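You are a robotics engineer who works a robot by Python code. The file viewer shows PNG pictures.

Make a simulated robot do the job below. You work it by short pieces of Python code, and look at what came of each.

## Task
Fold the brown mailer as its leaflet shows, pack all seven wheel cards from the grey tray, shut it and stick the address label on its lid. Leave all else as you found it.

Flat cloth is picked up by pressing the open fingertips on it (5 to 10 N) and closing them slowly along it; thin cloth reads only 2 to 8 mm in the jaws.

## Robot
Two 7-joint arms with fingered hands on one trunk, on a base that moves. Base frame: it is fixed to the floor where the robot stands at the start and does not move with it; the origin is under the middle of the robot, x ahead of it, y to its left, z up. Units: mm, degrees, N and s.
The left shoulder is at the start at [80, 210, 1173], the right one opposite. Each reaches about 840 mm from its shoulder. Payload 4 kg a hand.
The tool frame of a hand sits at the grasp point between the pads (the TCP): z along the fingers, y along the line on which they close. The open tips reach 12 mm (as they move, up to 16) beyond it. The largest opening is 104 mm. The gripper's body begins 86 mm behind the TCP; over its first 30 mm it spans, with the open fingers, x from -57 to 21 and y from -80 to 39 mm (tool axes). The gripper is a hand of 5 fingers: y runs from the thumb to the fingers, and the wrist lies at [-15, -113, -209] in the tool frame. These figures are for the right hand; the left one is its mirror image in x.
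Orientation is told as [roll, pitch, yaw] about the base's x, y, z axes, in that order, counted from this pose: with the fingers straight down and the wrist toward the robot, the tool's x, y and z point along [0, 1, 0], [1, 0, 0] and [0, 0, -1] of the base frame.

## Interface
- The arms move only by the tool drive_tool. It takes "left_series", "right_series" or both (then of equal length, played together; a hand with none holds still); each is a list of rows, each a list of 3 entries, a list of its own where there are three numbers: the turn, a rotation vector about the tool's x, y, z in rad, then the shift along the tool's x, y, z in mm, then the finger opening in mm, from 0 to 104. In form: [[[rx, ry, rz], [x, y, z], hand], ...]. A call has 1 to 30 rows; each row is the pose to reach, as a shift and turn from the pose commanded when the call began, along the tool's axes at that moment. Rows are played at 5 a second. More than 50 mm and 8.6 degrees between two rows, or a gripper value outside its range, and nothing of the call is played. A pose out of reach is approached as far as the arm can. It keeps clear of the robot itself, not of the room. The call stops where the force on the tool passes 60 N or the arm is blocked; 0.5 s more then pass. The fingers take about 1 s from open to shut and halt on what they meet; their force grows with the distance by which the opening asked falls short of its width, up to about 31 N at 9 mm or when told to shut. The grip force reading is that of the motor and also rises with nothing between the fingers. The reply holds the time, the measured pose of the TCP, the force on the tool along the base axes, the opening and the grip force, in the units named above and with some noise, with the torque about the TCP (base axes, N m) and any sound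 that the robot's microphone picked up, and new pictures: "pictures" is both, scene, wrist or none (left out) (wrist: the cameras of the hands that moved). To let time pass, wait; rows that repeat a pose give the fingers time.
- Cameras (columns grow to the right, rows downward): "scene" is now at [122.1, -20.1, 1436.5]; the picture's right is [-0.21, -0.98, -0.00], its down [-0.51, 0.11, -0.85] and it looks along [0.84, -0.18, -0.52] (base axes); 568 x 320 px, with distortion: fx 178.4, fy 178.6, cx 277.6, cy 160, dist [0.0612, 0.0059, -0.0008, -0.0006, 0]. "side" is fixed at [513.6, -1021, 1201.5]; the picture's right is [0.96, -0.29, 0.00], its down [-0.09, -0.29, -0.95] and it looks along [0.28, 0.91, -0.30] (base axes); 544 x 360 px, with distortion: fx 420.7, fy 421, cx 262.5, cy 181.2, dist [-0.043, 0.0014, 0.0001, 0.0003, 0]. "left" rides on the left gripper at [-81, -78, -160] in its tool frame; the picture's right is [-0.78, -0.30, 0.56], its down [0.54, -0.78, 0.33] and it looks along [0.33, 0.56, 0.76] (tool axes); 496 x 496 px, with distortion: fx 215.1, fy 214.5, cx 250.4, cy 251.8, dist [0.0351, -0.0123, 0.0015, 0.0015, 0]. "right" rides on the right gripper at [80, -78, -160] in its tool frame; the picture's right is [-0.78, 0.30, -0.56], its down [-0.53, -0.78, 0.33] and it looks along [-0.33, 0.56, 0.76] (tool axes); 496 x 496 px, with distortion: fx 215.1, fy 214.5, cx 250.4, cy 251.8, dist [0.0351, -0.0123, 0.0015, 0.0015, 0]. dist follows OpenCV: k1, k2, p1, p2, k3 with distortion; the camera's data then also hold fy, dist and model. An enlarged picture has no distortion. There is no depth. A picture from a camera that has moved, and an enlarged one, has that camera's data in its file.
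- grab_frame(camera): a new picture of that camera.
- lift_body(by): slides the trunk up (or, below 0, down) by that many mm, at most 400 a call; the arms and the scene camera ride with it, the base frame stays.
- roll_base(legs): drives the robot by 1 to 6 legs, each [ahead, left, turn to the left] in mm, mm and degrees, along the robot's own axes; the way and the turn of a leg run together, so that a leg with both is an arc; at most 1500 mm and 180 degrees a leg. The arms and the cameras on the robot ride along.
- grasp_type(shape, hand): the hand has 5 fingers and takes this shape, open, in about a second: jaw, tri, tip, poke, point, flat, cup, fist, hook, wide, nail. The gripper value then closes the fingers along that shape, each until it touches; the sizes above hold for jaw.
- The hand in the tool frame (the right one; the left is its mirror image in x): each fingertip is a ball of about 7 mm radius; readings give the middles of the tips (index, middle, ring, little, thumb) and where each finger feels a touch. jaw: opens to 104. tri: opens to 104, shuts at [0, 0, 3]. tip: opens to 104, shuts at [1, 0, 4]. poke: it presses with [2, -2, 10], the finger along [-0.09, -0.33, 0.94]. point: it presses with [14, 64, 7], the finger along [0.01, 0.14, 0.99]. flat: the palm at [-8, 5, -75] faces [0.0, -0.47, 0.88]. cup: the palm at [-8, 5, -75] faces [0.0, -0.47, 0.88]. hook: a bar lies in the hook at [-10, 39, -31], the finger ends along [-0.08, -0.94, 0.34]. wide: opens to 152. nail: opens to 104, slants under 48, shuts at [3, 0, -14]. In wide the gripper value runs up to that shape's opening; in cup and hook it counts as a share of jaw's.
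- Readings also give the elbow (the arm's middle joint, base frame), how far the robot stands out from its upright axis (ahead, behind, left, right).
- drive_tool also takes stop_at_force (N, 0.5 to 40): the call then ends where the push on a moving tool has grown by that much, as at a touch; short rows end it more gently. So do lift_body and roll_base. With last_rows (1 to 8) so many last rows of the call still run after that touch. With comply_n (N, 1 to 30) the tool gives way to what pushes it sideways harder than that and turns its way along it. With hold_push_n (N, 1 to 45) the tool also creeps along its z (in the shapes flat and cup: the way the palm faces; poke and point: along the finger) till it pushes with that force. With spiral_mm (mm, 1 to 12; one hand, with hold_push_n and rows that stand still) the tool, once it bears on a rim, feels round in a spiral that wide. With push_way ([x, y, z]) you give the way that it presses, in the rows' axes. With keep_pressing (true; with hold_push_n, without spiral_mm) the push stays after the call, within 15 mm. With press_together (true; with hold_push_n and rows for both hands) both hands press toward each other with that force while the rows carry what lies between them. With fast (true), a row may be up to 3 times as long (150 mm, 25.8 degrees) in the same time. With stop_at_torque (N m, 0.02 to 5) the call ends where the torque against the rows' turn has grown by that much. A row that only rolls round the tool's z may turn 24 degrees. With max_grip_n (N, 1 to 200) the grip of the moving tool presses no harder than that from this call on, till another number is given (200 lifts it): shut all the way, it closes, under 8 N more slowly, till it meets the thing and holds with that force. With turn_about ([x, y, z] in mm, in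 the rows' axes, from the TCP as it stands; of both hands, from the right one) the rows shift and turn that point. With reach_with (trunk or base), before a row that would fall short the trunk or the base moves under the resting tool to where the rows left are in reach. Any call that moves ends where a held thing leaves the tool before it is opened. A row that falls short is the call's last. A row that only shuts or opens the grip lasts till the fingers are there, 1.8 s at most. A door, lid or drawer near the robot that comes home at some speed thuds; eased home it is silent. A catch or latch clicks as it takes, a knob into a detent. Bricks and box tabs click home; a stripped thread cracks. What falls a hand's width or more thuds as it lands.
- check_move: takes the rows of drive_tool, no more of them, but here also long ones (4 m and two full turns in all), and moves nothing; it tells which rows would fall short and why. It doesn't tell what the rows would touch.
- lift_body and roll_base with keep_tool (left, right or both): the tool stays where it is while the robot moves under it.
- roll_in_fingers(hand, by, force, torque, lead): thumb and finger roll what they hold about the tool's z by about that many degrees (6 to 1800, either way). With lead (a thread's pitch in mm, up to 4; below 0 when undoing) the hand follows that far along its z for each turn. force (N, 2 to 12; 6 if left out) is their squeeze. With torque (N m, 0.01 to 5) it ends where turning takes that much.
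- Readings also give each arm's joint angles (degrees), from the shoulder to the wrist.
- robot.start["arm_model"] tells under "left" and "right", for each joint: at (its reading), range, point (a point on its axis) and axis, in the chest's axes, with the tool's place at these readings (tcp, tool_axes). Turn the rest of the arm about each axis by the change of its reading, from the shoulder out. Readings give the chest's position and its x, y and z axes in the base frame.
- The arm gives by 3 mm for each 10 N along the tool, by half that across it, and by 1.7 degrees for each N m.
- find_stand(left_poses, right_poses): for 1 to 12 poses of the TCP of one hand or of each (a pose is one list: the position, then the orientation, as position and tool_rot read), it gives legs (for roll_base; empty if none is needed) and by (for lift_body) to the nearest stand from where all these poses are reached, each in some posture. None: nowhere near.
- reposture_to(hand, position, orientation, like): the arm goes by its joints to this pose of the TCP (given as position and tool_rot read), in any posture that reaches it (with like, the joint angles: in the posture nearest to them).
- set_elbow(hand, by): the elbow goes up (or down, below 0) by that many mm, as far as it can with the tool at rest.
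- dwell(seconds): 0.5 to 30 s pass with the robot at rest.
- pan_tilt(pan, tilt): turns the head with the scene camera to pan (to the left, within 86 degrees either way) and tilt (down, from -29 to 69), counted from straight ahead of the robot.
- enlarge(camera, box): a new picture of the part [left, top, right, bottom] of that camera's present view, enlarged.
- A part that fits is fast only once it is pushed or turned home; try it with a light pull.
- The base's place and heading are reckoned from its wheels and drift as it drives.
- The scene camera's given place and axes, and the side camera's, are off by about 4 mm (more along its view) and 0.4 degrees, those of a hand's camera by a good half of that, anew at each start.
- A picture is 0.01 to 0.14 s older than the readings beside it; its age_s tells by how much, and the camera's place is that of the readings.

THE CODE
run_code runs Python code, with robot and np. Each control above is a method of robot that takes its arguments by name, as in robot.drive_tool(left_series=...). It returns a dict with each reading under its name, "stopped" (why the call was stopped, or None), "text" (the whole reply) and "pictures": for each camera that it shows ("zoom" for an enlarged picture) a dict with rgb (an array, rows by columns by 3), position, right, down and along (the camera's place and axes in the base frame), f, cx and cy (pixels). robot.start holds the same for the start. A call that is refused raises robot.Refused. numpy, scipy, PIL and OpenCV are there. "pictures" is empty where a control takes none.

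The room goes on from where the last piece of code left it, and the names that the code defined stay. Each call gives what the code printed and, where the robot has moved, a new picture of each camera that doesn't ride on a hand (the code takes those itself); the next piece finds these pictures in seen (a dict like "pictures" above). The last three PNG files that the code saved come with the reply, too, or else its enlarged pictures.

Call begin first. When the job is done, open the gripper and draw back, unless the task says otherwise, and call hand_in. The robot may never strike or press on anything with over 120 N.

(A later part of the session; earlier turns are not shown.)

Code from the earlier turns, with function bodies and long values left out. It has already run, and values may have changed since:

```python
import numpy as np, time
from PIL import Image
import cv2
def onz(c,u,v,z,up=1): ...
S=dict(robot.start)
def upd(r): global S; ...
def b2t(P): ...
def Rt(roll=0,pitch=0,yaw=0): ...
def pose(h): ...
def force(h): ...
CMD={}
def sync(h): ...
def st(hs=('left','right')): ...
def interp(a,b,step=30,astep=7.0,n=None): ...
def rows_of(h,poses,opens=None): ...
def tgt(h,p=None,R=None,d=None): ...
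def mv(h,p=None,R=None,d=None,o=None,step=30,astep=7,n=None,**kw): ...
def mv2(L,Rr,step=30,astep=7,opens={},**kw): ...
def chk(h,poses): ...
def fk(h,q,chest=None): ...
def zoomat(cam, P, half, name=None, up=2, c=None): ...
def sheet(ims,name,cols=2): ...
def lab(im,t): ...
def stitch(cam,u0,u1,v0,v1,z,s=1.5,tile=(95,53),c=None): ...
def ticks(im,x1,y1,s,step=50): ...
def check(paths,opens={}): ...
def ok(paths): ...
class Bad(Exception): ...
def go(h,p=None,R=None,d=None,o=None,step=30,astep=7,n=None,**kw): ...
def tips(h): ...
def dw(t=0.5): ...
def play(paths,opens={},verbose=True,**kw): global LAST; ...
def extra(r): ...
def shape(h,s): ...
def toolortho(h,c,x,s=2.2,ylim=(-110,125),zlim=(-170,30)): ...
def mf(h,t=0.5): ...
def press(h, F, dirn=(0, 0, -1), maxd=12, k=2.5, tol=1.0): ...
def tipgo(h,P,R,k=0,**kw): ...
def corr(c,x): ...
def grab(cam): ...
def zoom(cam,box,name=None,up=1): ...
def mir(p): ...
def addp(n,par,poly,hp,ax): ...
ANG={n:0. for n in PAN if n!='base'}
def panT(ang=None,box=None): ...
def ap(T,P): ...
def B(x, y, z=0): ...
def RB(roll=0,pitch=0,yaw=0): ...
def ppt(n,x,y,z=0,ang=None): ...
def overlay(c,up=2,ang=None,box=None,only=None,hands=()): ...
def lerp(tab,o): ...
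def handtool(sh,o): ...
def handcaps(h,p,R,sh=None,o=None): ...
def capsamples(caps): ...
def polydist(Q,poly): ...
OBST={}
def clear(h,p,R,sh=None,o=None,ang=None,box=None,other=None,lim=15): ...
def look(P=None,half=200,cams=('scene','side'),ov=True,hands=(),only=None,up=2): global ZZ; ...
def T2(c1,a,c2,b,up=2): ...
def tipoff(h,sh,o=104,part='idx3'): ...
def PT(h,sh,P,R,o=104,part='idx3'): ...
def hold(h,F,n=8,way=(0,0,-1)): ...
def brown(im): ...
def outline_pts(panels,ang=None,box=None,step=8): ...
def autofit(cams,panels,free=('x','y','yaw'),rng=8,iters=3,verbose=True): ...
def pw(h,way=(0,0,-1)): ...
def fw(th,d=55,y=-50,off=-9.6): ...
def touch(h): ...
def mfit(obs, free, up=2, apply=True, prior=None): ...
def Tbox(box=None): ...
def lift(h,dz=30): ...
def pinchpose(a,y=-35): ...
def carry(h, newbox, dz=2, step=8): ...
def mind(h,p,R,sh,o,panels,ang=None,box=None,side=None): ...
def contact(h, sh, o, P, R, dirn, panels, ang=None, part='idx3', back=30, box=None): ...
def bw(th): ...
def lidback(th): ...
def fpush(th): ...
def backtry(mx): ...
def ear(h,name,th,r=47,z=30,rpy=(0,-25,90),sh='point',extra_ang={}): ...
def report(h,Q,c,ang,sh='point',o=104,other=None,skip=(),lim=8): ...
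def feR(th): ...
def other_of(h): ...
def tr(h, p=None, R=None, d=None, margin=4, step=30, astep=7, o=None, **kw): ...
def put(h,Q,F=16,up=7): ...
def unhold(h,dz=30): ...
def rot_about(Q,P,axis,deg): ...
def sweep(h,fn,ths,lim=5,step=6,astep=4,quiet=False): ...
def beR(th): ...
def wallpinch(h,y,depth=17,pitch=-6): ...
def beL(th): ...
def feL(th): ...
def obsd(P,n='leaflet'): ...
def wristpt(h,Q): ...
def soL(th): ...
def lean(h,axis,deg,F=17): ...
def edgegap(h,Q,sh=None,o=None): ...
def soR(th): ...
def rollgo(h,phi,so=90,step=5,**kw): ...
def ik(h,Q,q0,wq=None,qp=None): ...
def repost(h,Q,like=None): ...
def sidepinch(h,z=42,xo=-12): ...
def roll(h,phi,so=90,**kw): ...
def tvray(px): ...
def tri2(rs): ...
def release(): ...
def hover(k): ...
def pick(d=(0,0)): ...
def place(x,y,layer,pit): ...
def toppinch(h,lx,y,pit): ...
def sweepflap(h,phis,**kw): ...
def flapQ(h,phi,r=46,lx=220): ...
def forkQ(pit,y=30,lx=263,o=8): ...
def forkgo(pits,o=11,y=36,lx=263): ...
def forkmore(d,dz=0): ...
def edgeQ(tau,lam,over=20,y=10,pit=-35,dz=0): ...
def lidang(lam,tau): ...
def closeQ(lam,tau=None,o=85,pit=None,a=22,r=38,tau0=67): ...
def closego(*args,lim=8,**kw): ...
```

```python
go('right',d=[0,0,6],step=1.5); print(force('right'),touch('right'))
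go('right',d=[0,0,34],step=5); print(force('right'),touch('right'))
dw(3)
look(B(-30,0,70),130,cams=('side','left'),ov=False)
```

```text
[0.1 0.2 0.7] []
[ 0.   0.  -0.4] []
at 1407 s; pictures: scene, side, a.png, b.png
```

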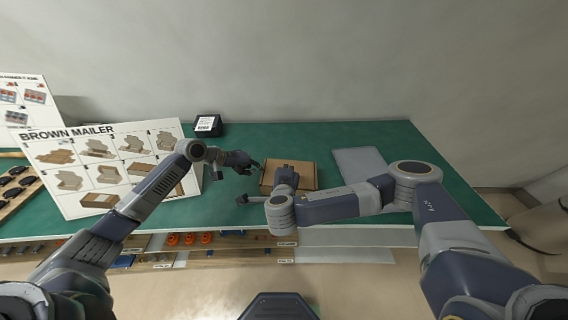

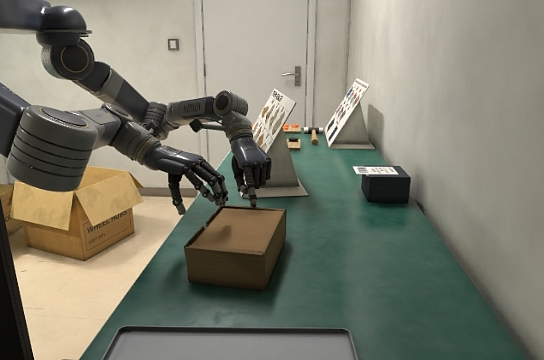

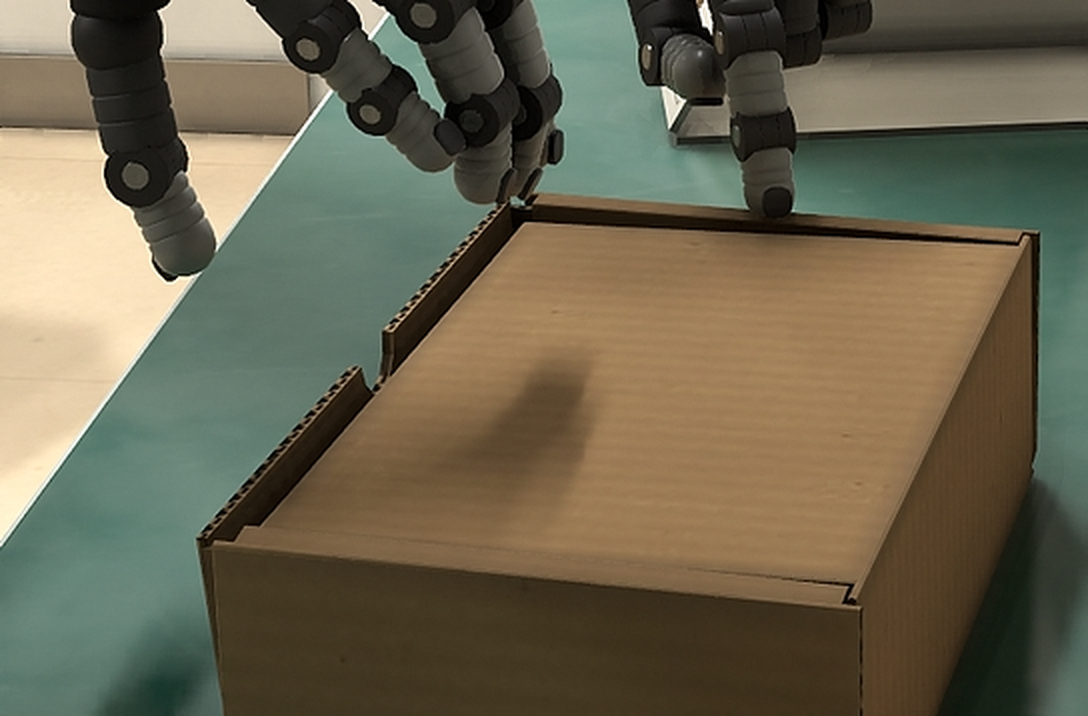

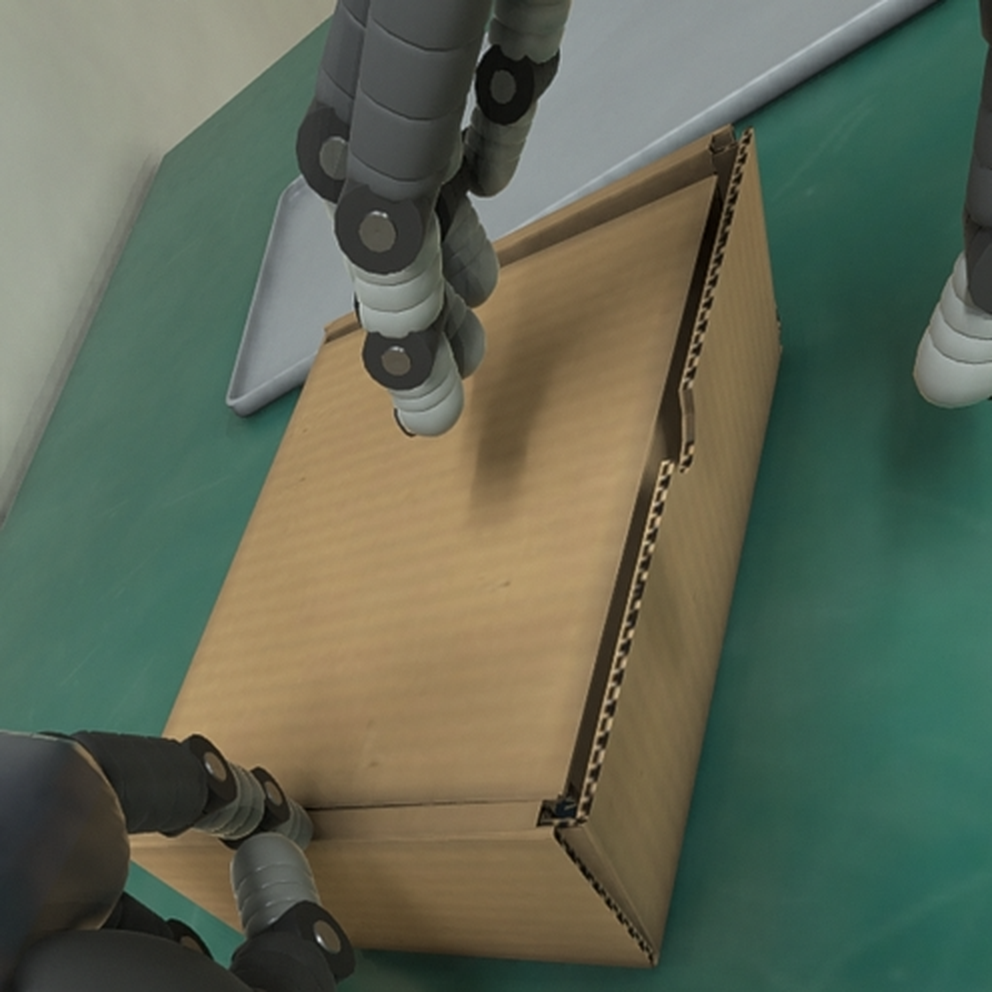

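```python
ANG.update(back=90,lid=92,tuck=88,front=86)
h='right'; R=CMD[h][1]
Qa=PT(h,'jaw',B(-95,28,58),R,80,'th3')
print(clear(h,*Qa,'jaw',80,other=other_of(h),lim=15)[:5])
tr(h,*Qa,step=8,margin=3)
for x in (-86,-83,-80.5,-78.5,-77):
    go(h,*PT(h,'jaw',B(x,28,58),R,80,'th3'),step=1.5); print(x,force(h),touch(h))
    if np.linalg.norm(force(h))>3.5: break
go(h,*Qa,step=4)
look(B(-30,0,70),130,cams=('side','left'),ov=False)
```

```text
[(12.9, 'front', 'th3'), (14.0, 'lid', 'mid3'), (14.6, 'lid', 'idx3')]
-86 [ 0.2  0.1 -0.7] []
-83 [ 0.2  0.3 -0.1] []
-80.5 [ 0.2 -0.4  0.6] []
-78.5 [-0.4  0.   0.3] ['thumb']
-77 [-2.1  0.9  0.2] ['thumb']
at 1415 s; pictures: scene, side, a.png, b.png
```

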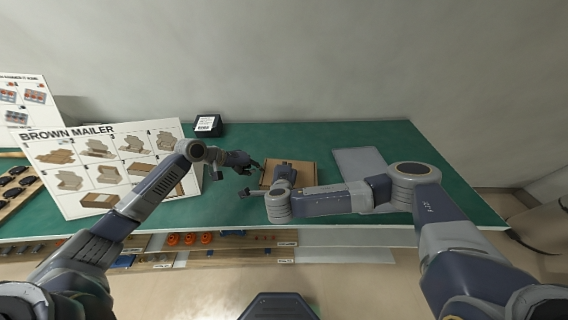

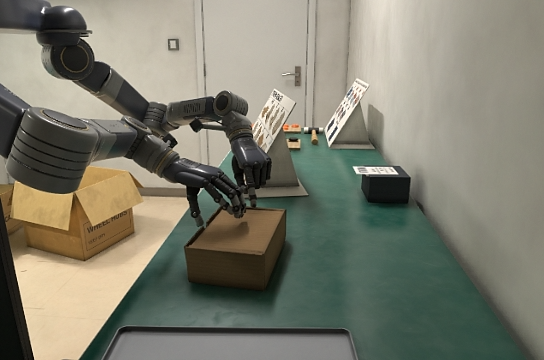

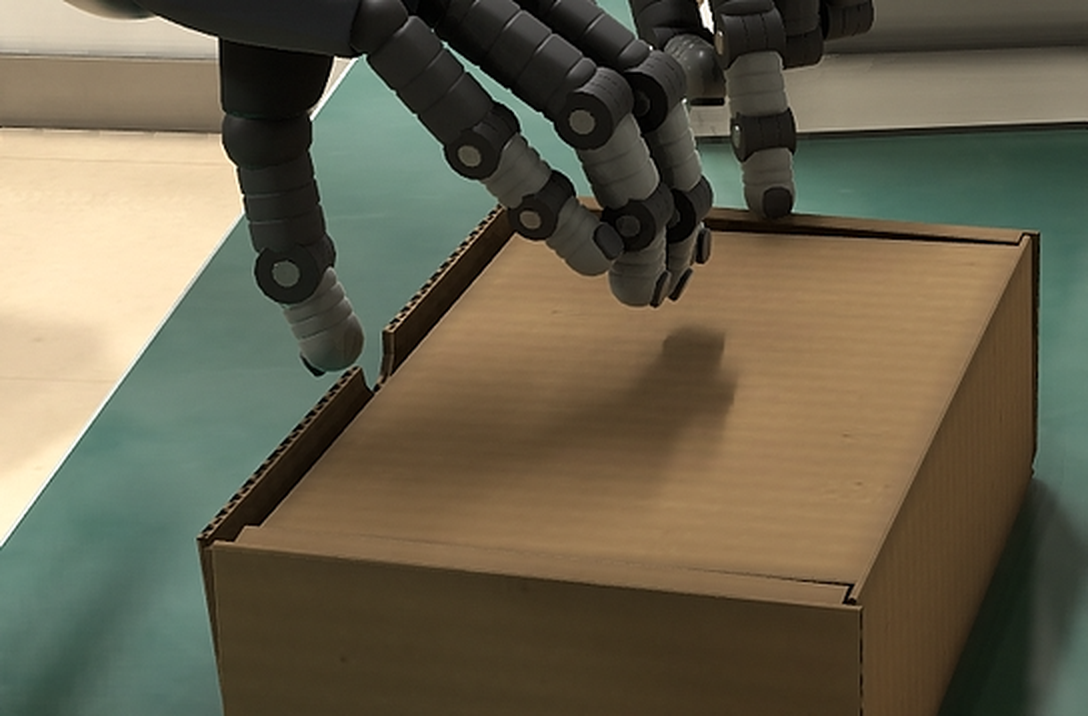

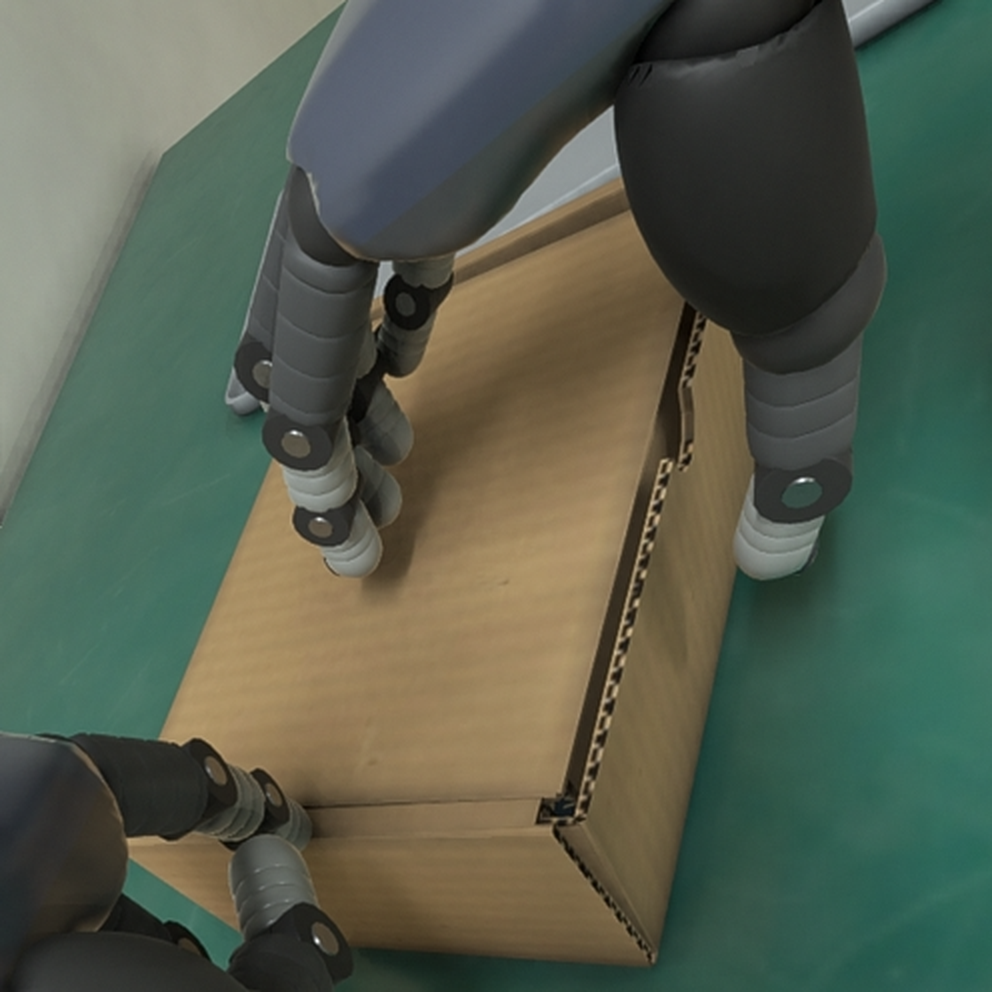

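```python
go(h,*PT(h,'jaw',B(-80,28,58),R,80,'th3'),step=4)
for x in (-77,-75.5,-74,-72.5,-71):
    go(h,*PT(h,'jaw',B(x,28,58),R,80,'th3'),step=1.5); f=mf(h); print(x,f,touch(h),(np.linalg.inv(Tbox())@np.r_[tips(h)[4],1])[:3])
    if np.linalg.norm(f)>6: break
look(B(-30,0,70),130,cams=('side','left'),ov=False)
```

```text
-77 [-2.8  0.6 -0.8] ['thumb'] [-79.4  28.5  55.1]
-75.5 [-3.3  0.6  0.4] ['thumb'] [-77.1  27.7  56.6]
-74 [-3.4  0.7 -0.3] ['thumb'] [-74.4  28.6  55.4]
-72.5 [-4.3  0.7 -0. ] ['thumb'] [-76.   27.3  56.8]
-71 [-3.5 -0.3  0. ] ['thumb'] [-71.7  26.1  55.5]
at 1423 s; pictures: scene, side, a.png, b.png
```

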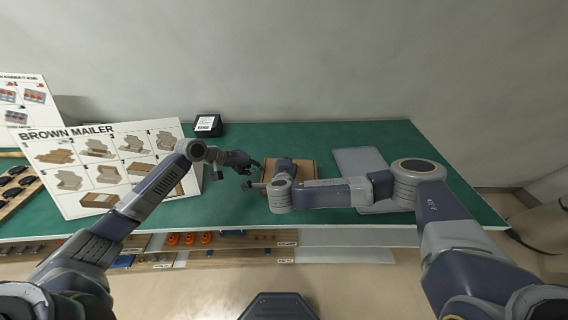

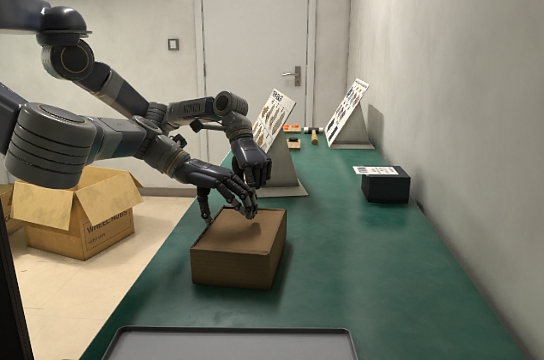

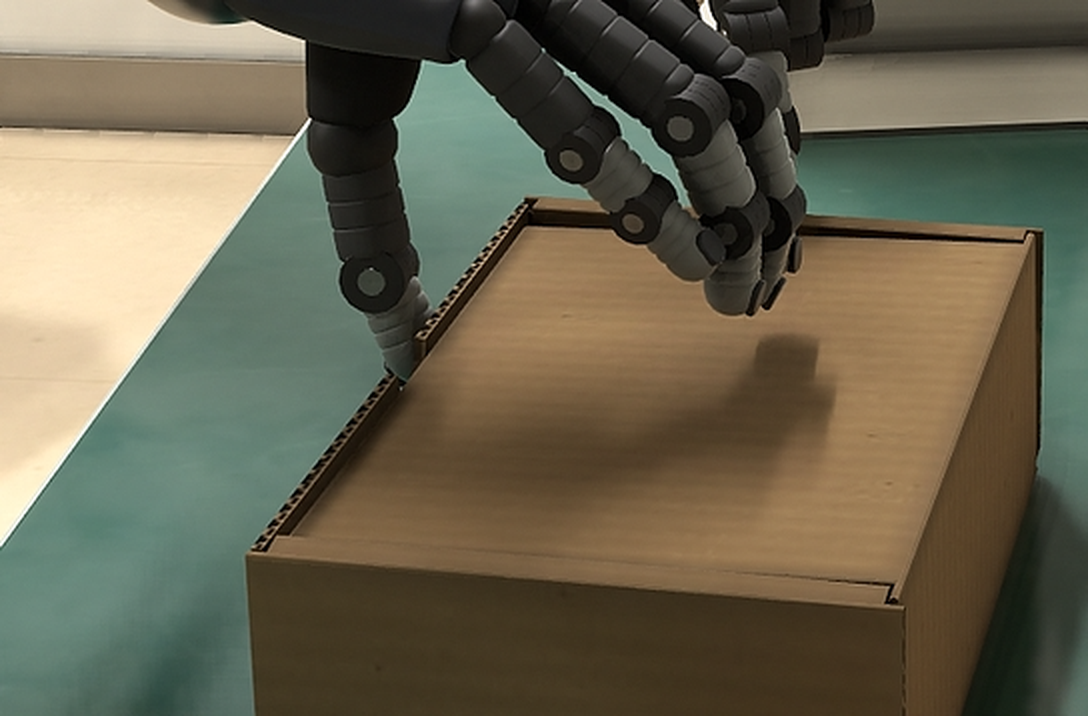

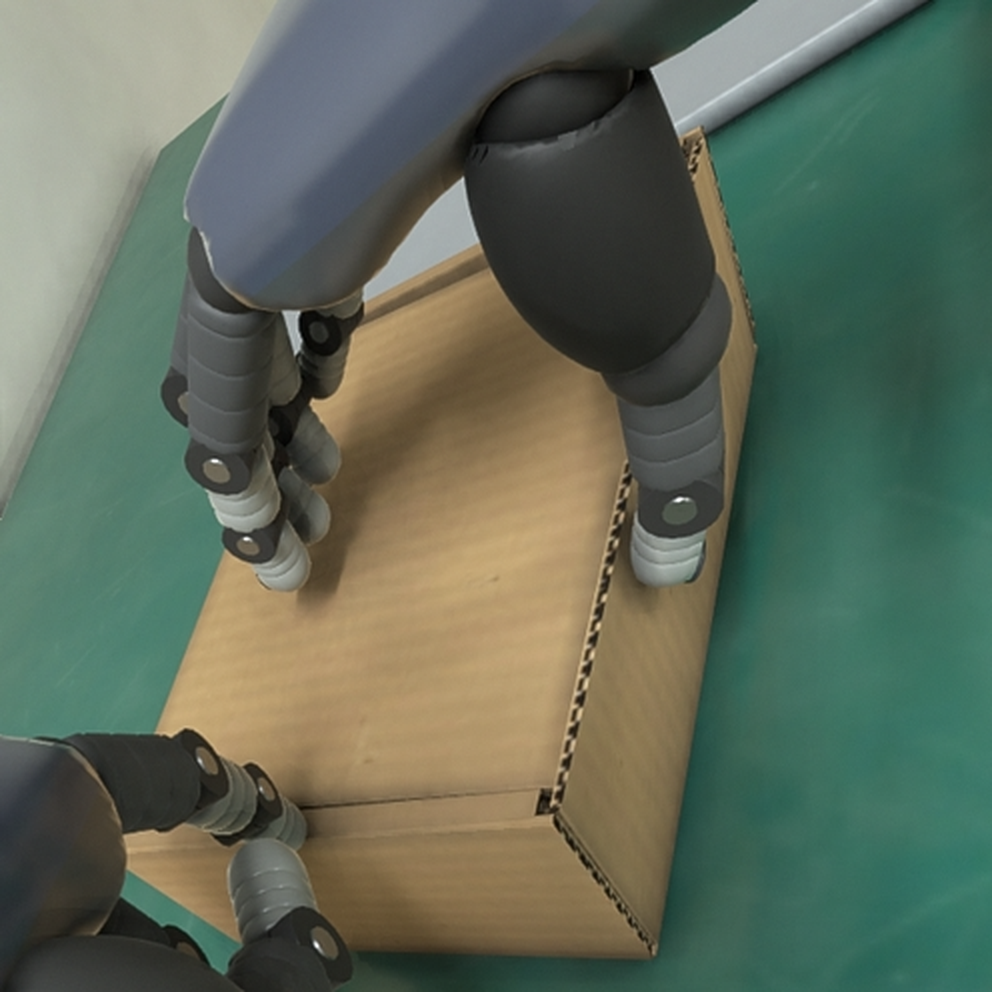

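```python
go(h,*Qa,step=3)
go(h,d=[0,0,70],step=15)
tr(h,p=[660,-200,960],R=Rt(0,-5,20))
unhold('left',40)
tr('left',d=[-60,40,40])
st()
look(B(0,0,50),170,cams=('scene','side'),ov=False)
```

```text
hold left [ 0.4 -1.4  4.2] [752.4 118.7 877.3]
L p [671.4 216.7 950.4] rpy [ -0.1  -3.7 -57.9] F [-0.3 -0.6 -0.5] w 95.9 gf 0.1 point q [ 59  58 -69 102  78 -77 -25] elb [ 391.  486. 1024.]
R p [ 661.2 -200.6  957.6] rpy [-0.  -4.8 20.1] F [-0.3 -0.1  0.4] w 77.8 gf 0.1 jaw q [  77   97 -101  116   73  -38   29] elb [ 320. -453. 1227.]
at 1434 s; pictures: scene, side, a.png, b.png
```

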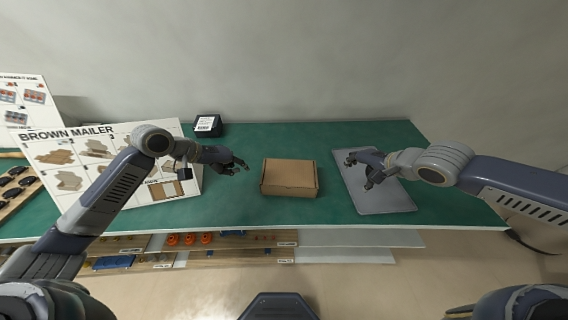

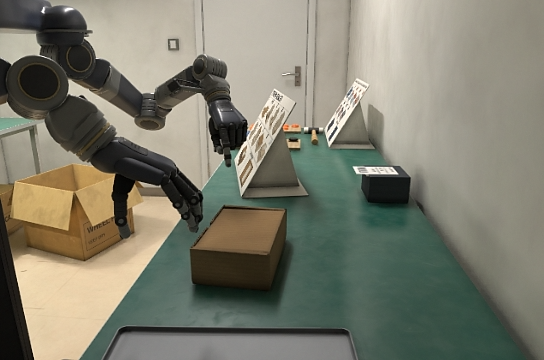

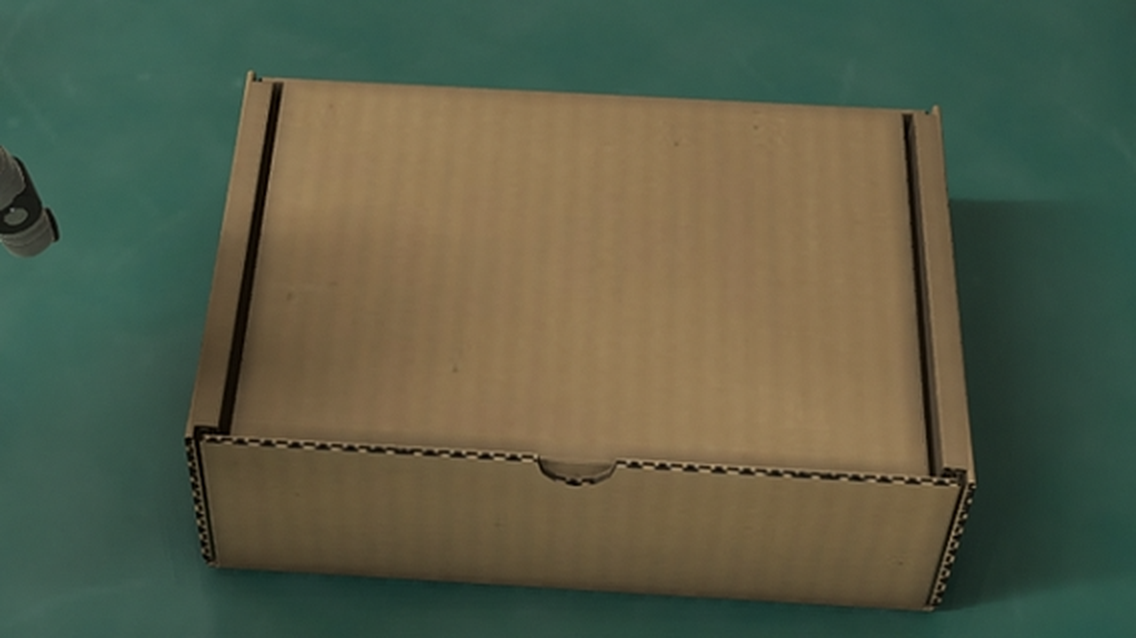

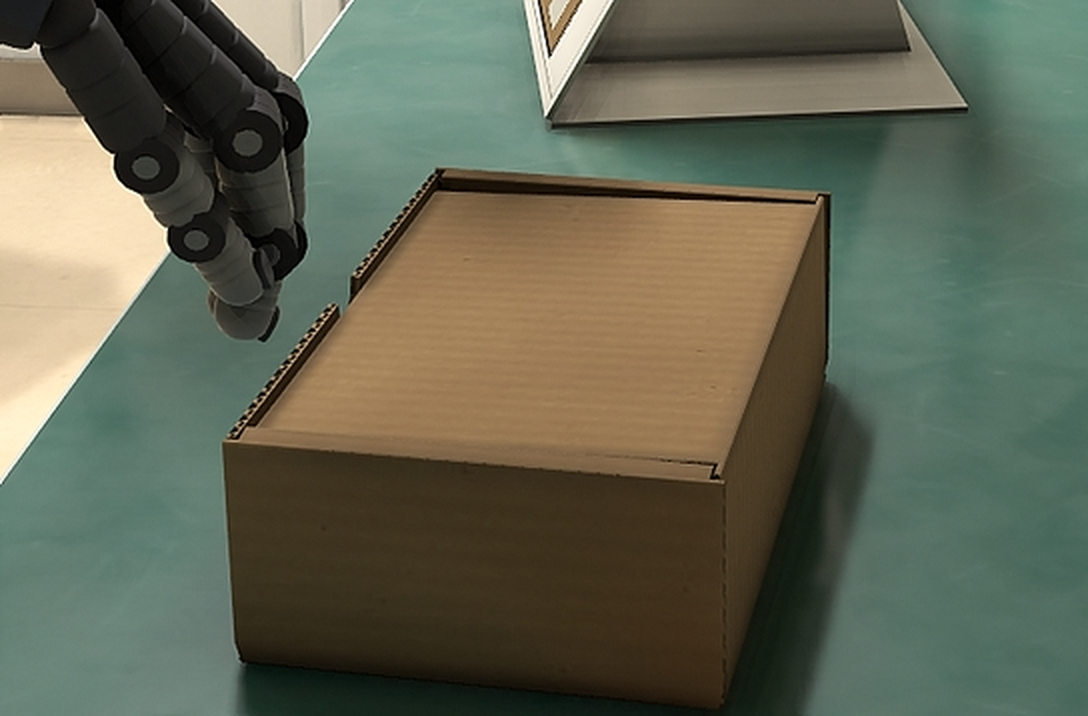

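```python
c=ZZ['scene']; s=ZZ['side']
obs=[(c,(204,438),'front',(-136.5,105,0)),(c,(958,482),'front',(-136.5,-105,0)),(c,(250,72),'soL',(70.5,177,0)),(c,(937,107),'soR',(70.5,-177,0)),
     (c,(281,84),'lid',(136.5,96.5,-1.5)),(c,(904,113),'lid',(136.5,-96.5,-1.5)),
     (s,(223,442),'soR',(-70.5,-177,-1.5)),(s,(723,483),'soR',(70.5,-177,-1.5)),(s,(241,662),'soR',(-70.5,-107.5,-1.5)),(s,(723,708),'soR',(70.5,-107.5,-1.5)),(s,(438,169),'soL',(-70.5,177,0)),(s,(436,191),'lid',(271,96.5,-1.5))]
ANG['front']=90
mfit(obs,['x','y','yaw','back','lid','front'])
ex=Tbox()[:3,0]; by=Tbox()[:3,1]
r=upd(robot.set_elbow(hand='right',by=-220)); sync('right')
tr('left',p=[600,90,960],R=Rt(0,-4,-50))
cs=grab('scene')
zoom('scene',[136,172,204,210],'a.png',2)
zoom('scene',[62,178,136,220],'b.png',2)
zoom('scene',[180,108,238,141],'c.png',2)
```

```text
fit {'x': 749.2, 'y': 7.4, 'yaw': -4.1, 'back': 92.2, 'lid': 89.8, 'front': 89.5} res [ 0.6 -0.  -0.   0.1  2.2 -0.9 -1.3 -0.9  2.8 -0.8 -1.7  0.1  0.6 -1.4  0.2 -1.3 -0.7 -1.6  0.1 -1.1 -1.3 -0.9 -1.   0.1]
at 1437 s; pictures: scene, side, a.png, b.png, c.png
```

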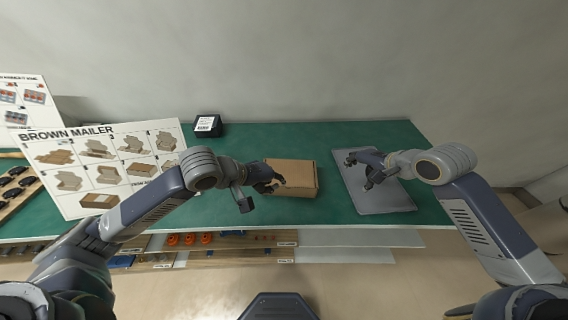

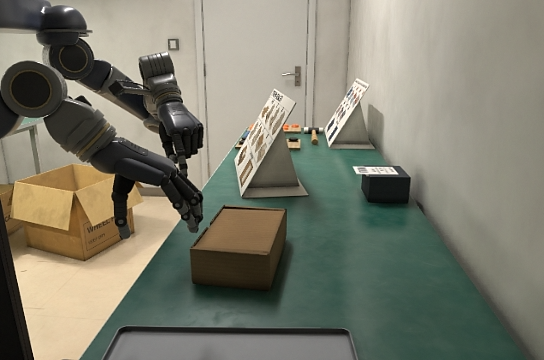

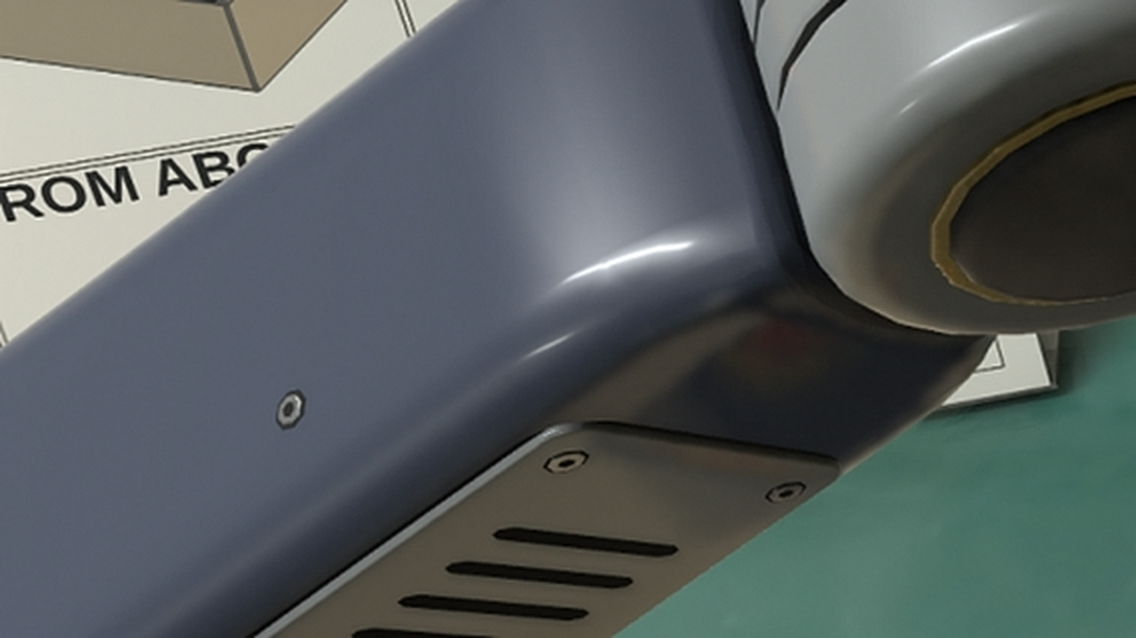

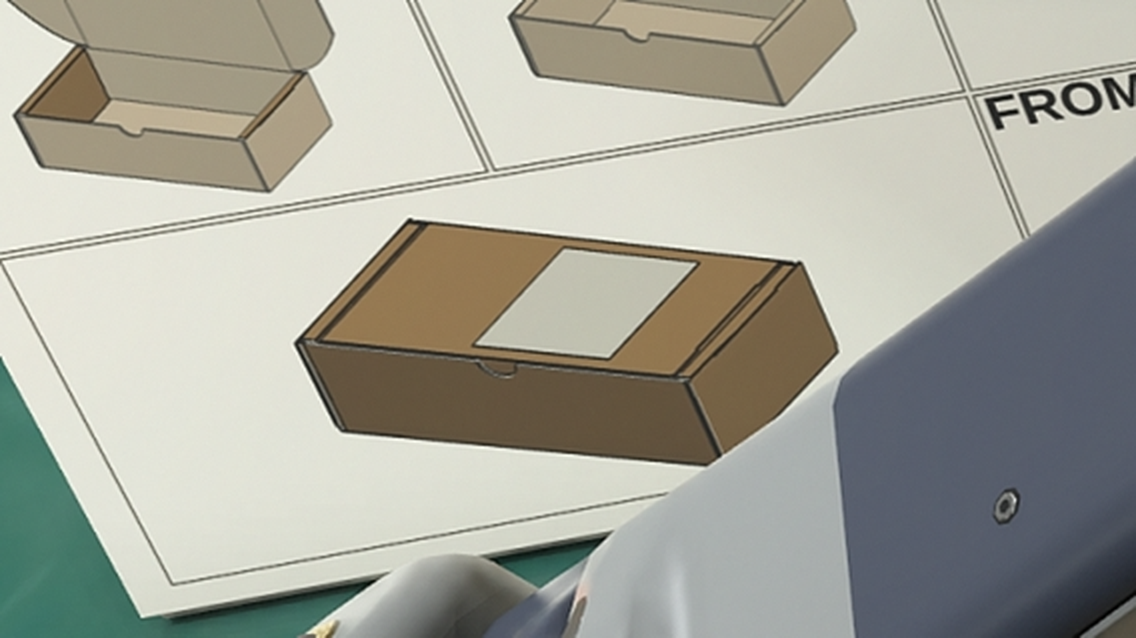

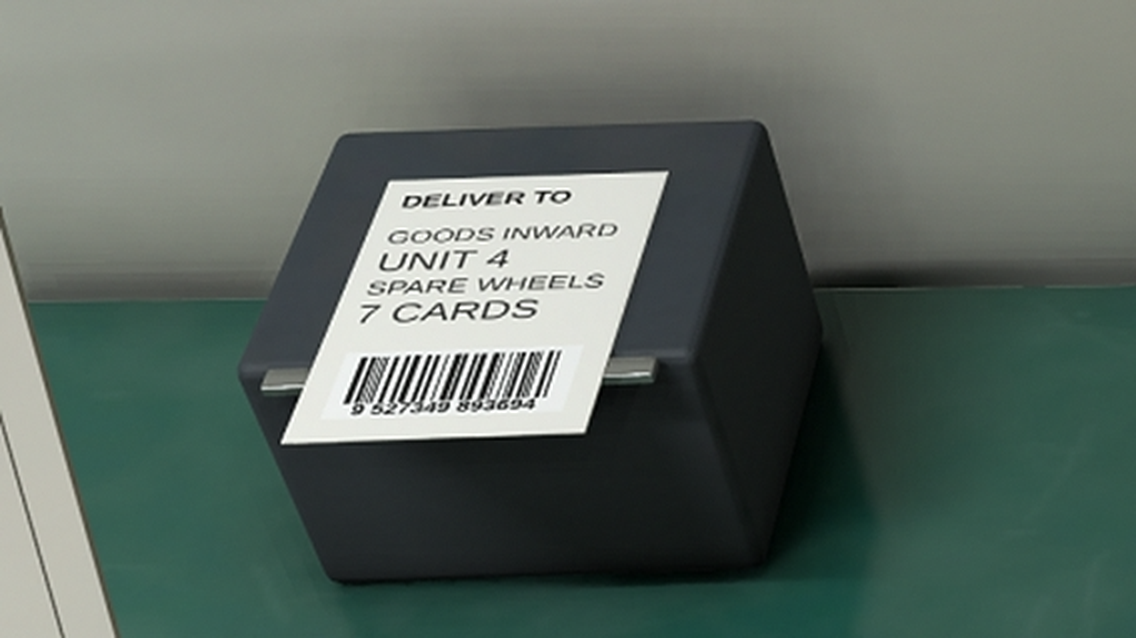

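```python
tr('left',p=[520,330,900],R=Rt(0,0,-40))
grab('scene'); ZLF=zoom('scene',[136,172,204,210],'a.png',2)
for q4 in (5,15,25,35,45,60):
    p,R,pts,_=fk('right',[0,30,0,q4,0,-60,0]); print(q4,np.linalg.norm(pts[1]-(p+R@np.array([-15,-113,-209.]))))
print(OBST)
r=upd(robot.pan_tilt(pan=15,tilt=69)); c=grab('scene')
Image.fromarray(c['rgb']).resize((1136,640),Image.LANCZOS).save('b.png'); CD=c
print(S['stands out'],S['robot x, y, heading'],b2t(np.r_[S['robot x, y, heading'][:2],0]),b2t(S['chest position']))
```

```text
5 598.268755416443
15 590.2416303774663
25 577.7227625488773
35 560.8074459803915
45 539.6244095120096
60 500.20904914615664
{'leaflet': (array([716.4, 585.4, 937.9]), array([[-0.2,  0.5,  0.8],
       [ 1. ,  0.1,  0.2],
       [ 0. ,  0.9, -0.5]]), array([210. , 151.6,   4. ])), 'tray': (array([ 780., -335.,  812.]), array([[ 1. , -0.1,  0. ],
       [ 0.1,  1. ,  0. ],
       [ 0. ,  0. ,  1. ]]), array([172., 110.,  13.])), 'wall': (array([1175.,    0., 1000.]), array([[1., 0., 0.],
       [0., 1., 0.],
       [0., 0., 1.]]), array([  20., 1500., 1000.])), 'disp': (array([1085.,  375.,  835.]), array([[1., 0., 0.],
       [0., 1., 0.],
       [0., 0., 1.]]), array([60., 55., 37.]))}
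[536.0, 270.0, 557.0, 523.0] [201.7, -29.7, -22.8] [197.4  50.8   0. ] [ 198.6   50.7 1182.8]
at 1441 s; pictures: scene, side, a.png, b.png
```

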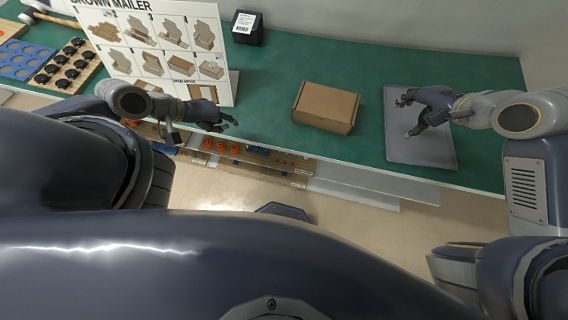

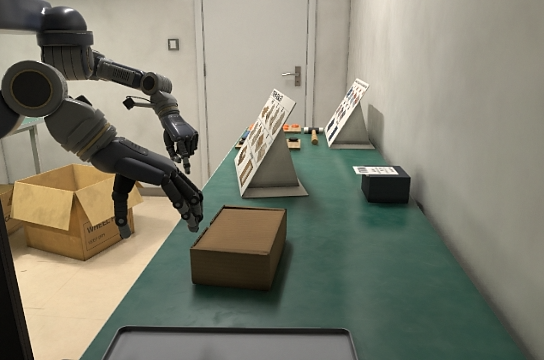

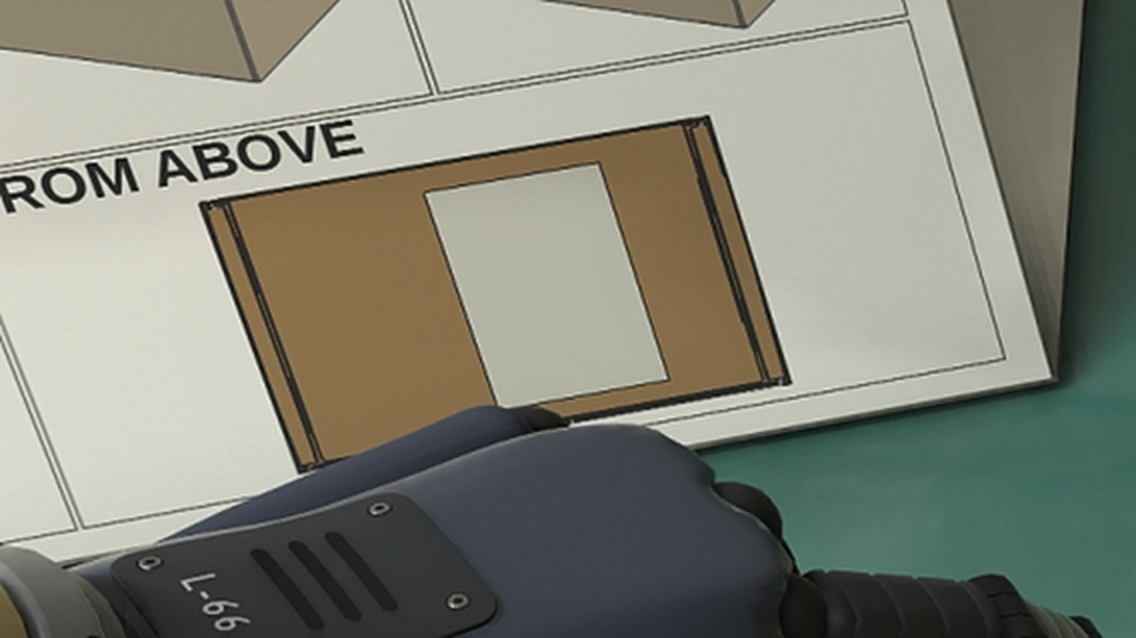

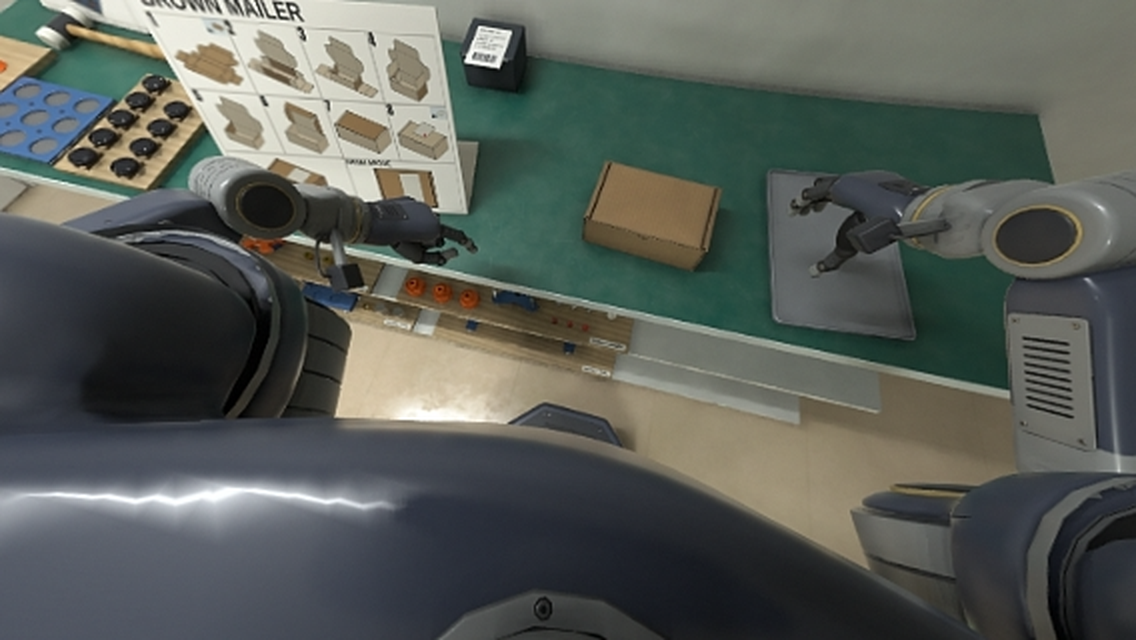

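```python
Hm=cv2.getPerspectiveTransform(np.float32([[200,201],[710,115],[791,385],[299,475]]),np.float32([[70.5,109],[70.5,-109],[-70.5,-109],[-70.5,109]]))
print(cv2.perspectiveTransform(np.float32([[[425,193],[599,163],[669,379],[499,409]]]),Hm))
zoom('scene',[186,48,234,75],'a.png',2)
zoom('scene',[186,58,234,85],'b.png',2)
zoom('scene',[215,5,285,49],'c.png',2)
```

```text
[[[ 56.2  18.2]
  [ 56.4 -56.8]
  [-56.2 -57.7]
  [-55.7  17.6]]]
at 1441 s; pictures: a.png, b.png, c.png
```

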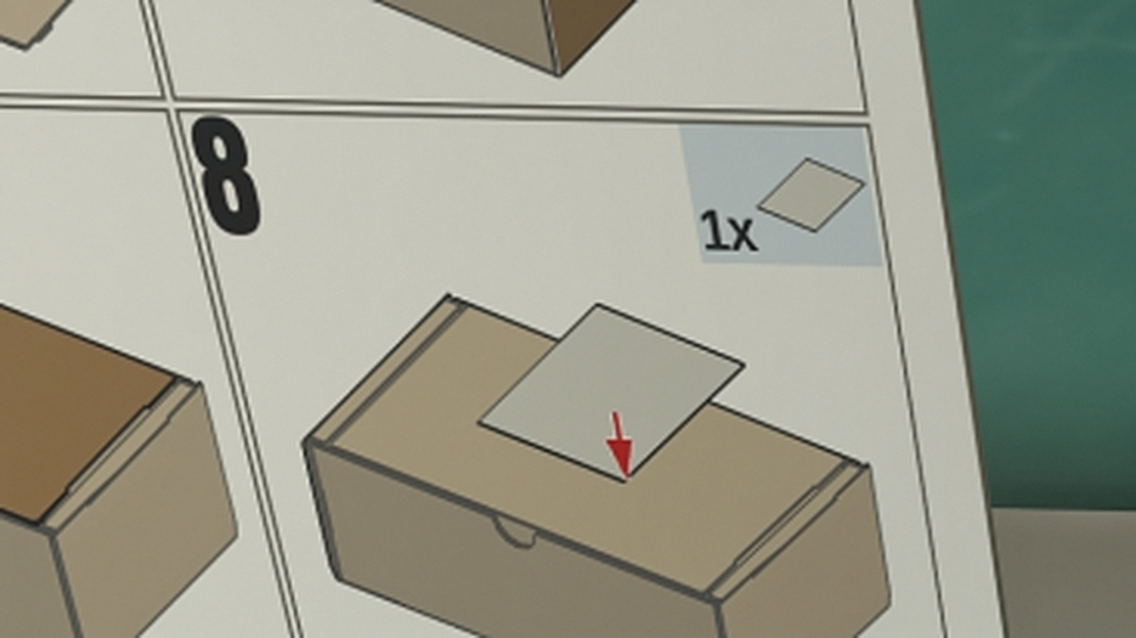

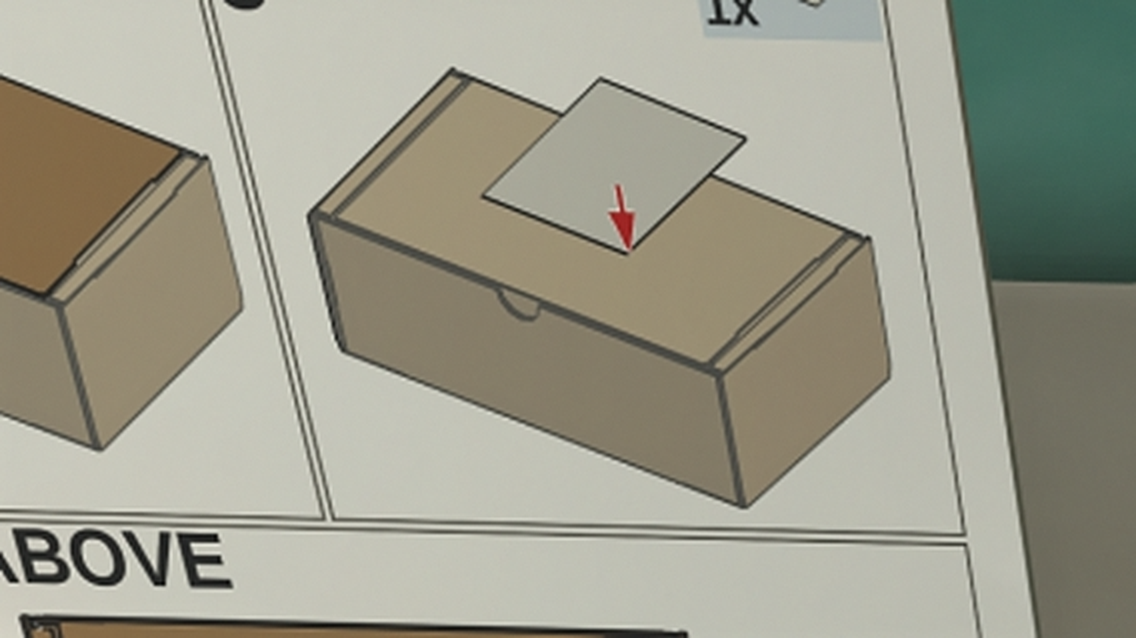

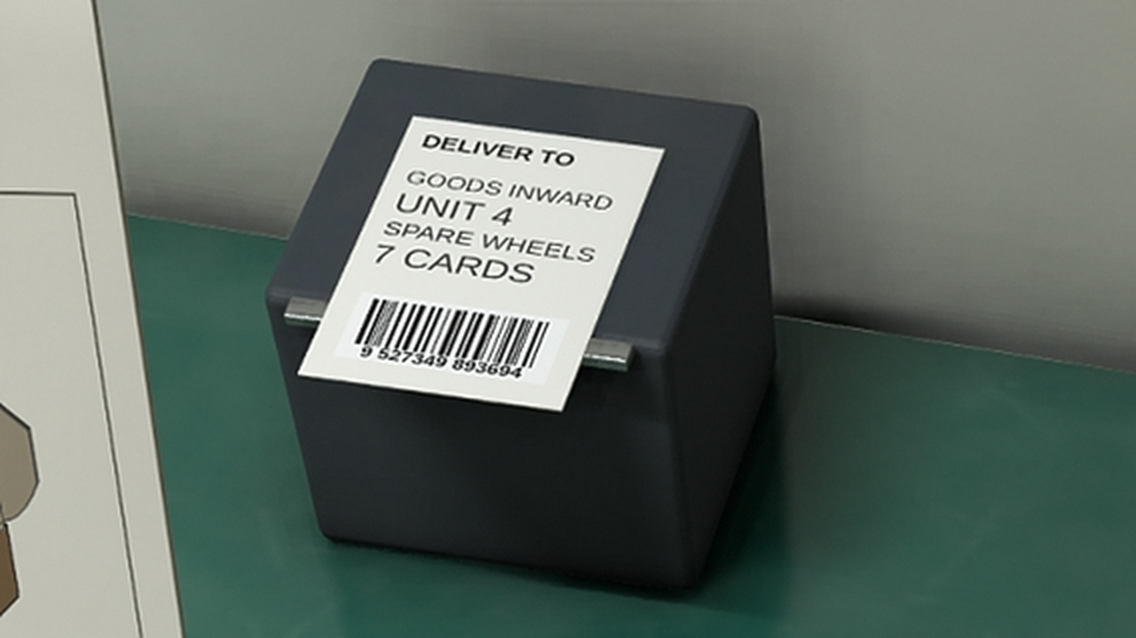

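```python
r=upd(robot.pan_tilt(pan=80,tilt=45)); c=grab('scene')
Image.fromarray(c['rgb']).resize((1136,640),Image.LANCZOS).save('a.png')
sd=grab('side')
for px in ((78,258),(133,234),(20,243)): print(b2t(onz(sd,*px,0)))
st()
```

```text
[-501.2 1392.7    0. ]
[-305.8 1765.7    0. ]
[-997.2 1542.8    0. ]
L p [519.5 331.6 897. ] rpy [ -0.1  -0.4 -39.8] F [-0.1 -0.1  0.2] w 95.9 gf 0.0 point q [ 107   85 -109  126   91  -43  -27] elb [ 174.  542. 1162.]
R p [ 661.  -200.2  957.7] rpy [-0.  -4.8 20.1] F [-0.7  0.4  0.4] w 77.8 gf 0.0 jaw q [ 75  55 -72 116  57 -77   7] elb [ 321. -398. 1004.]
at 1443 s; pictures: scene, side, a.png
```

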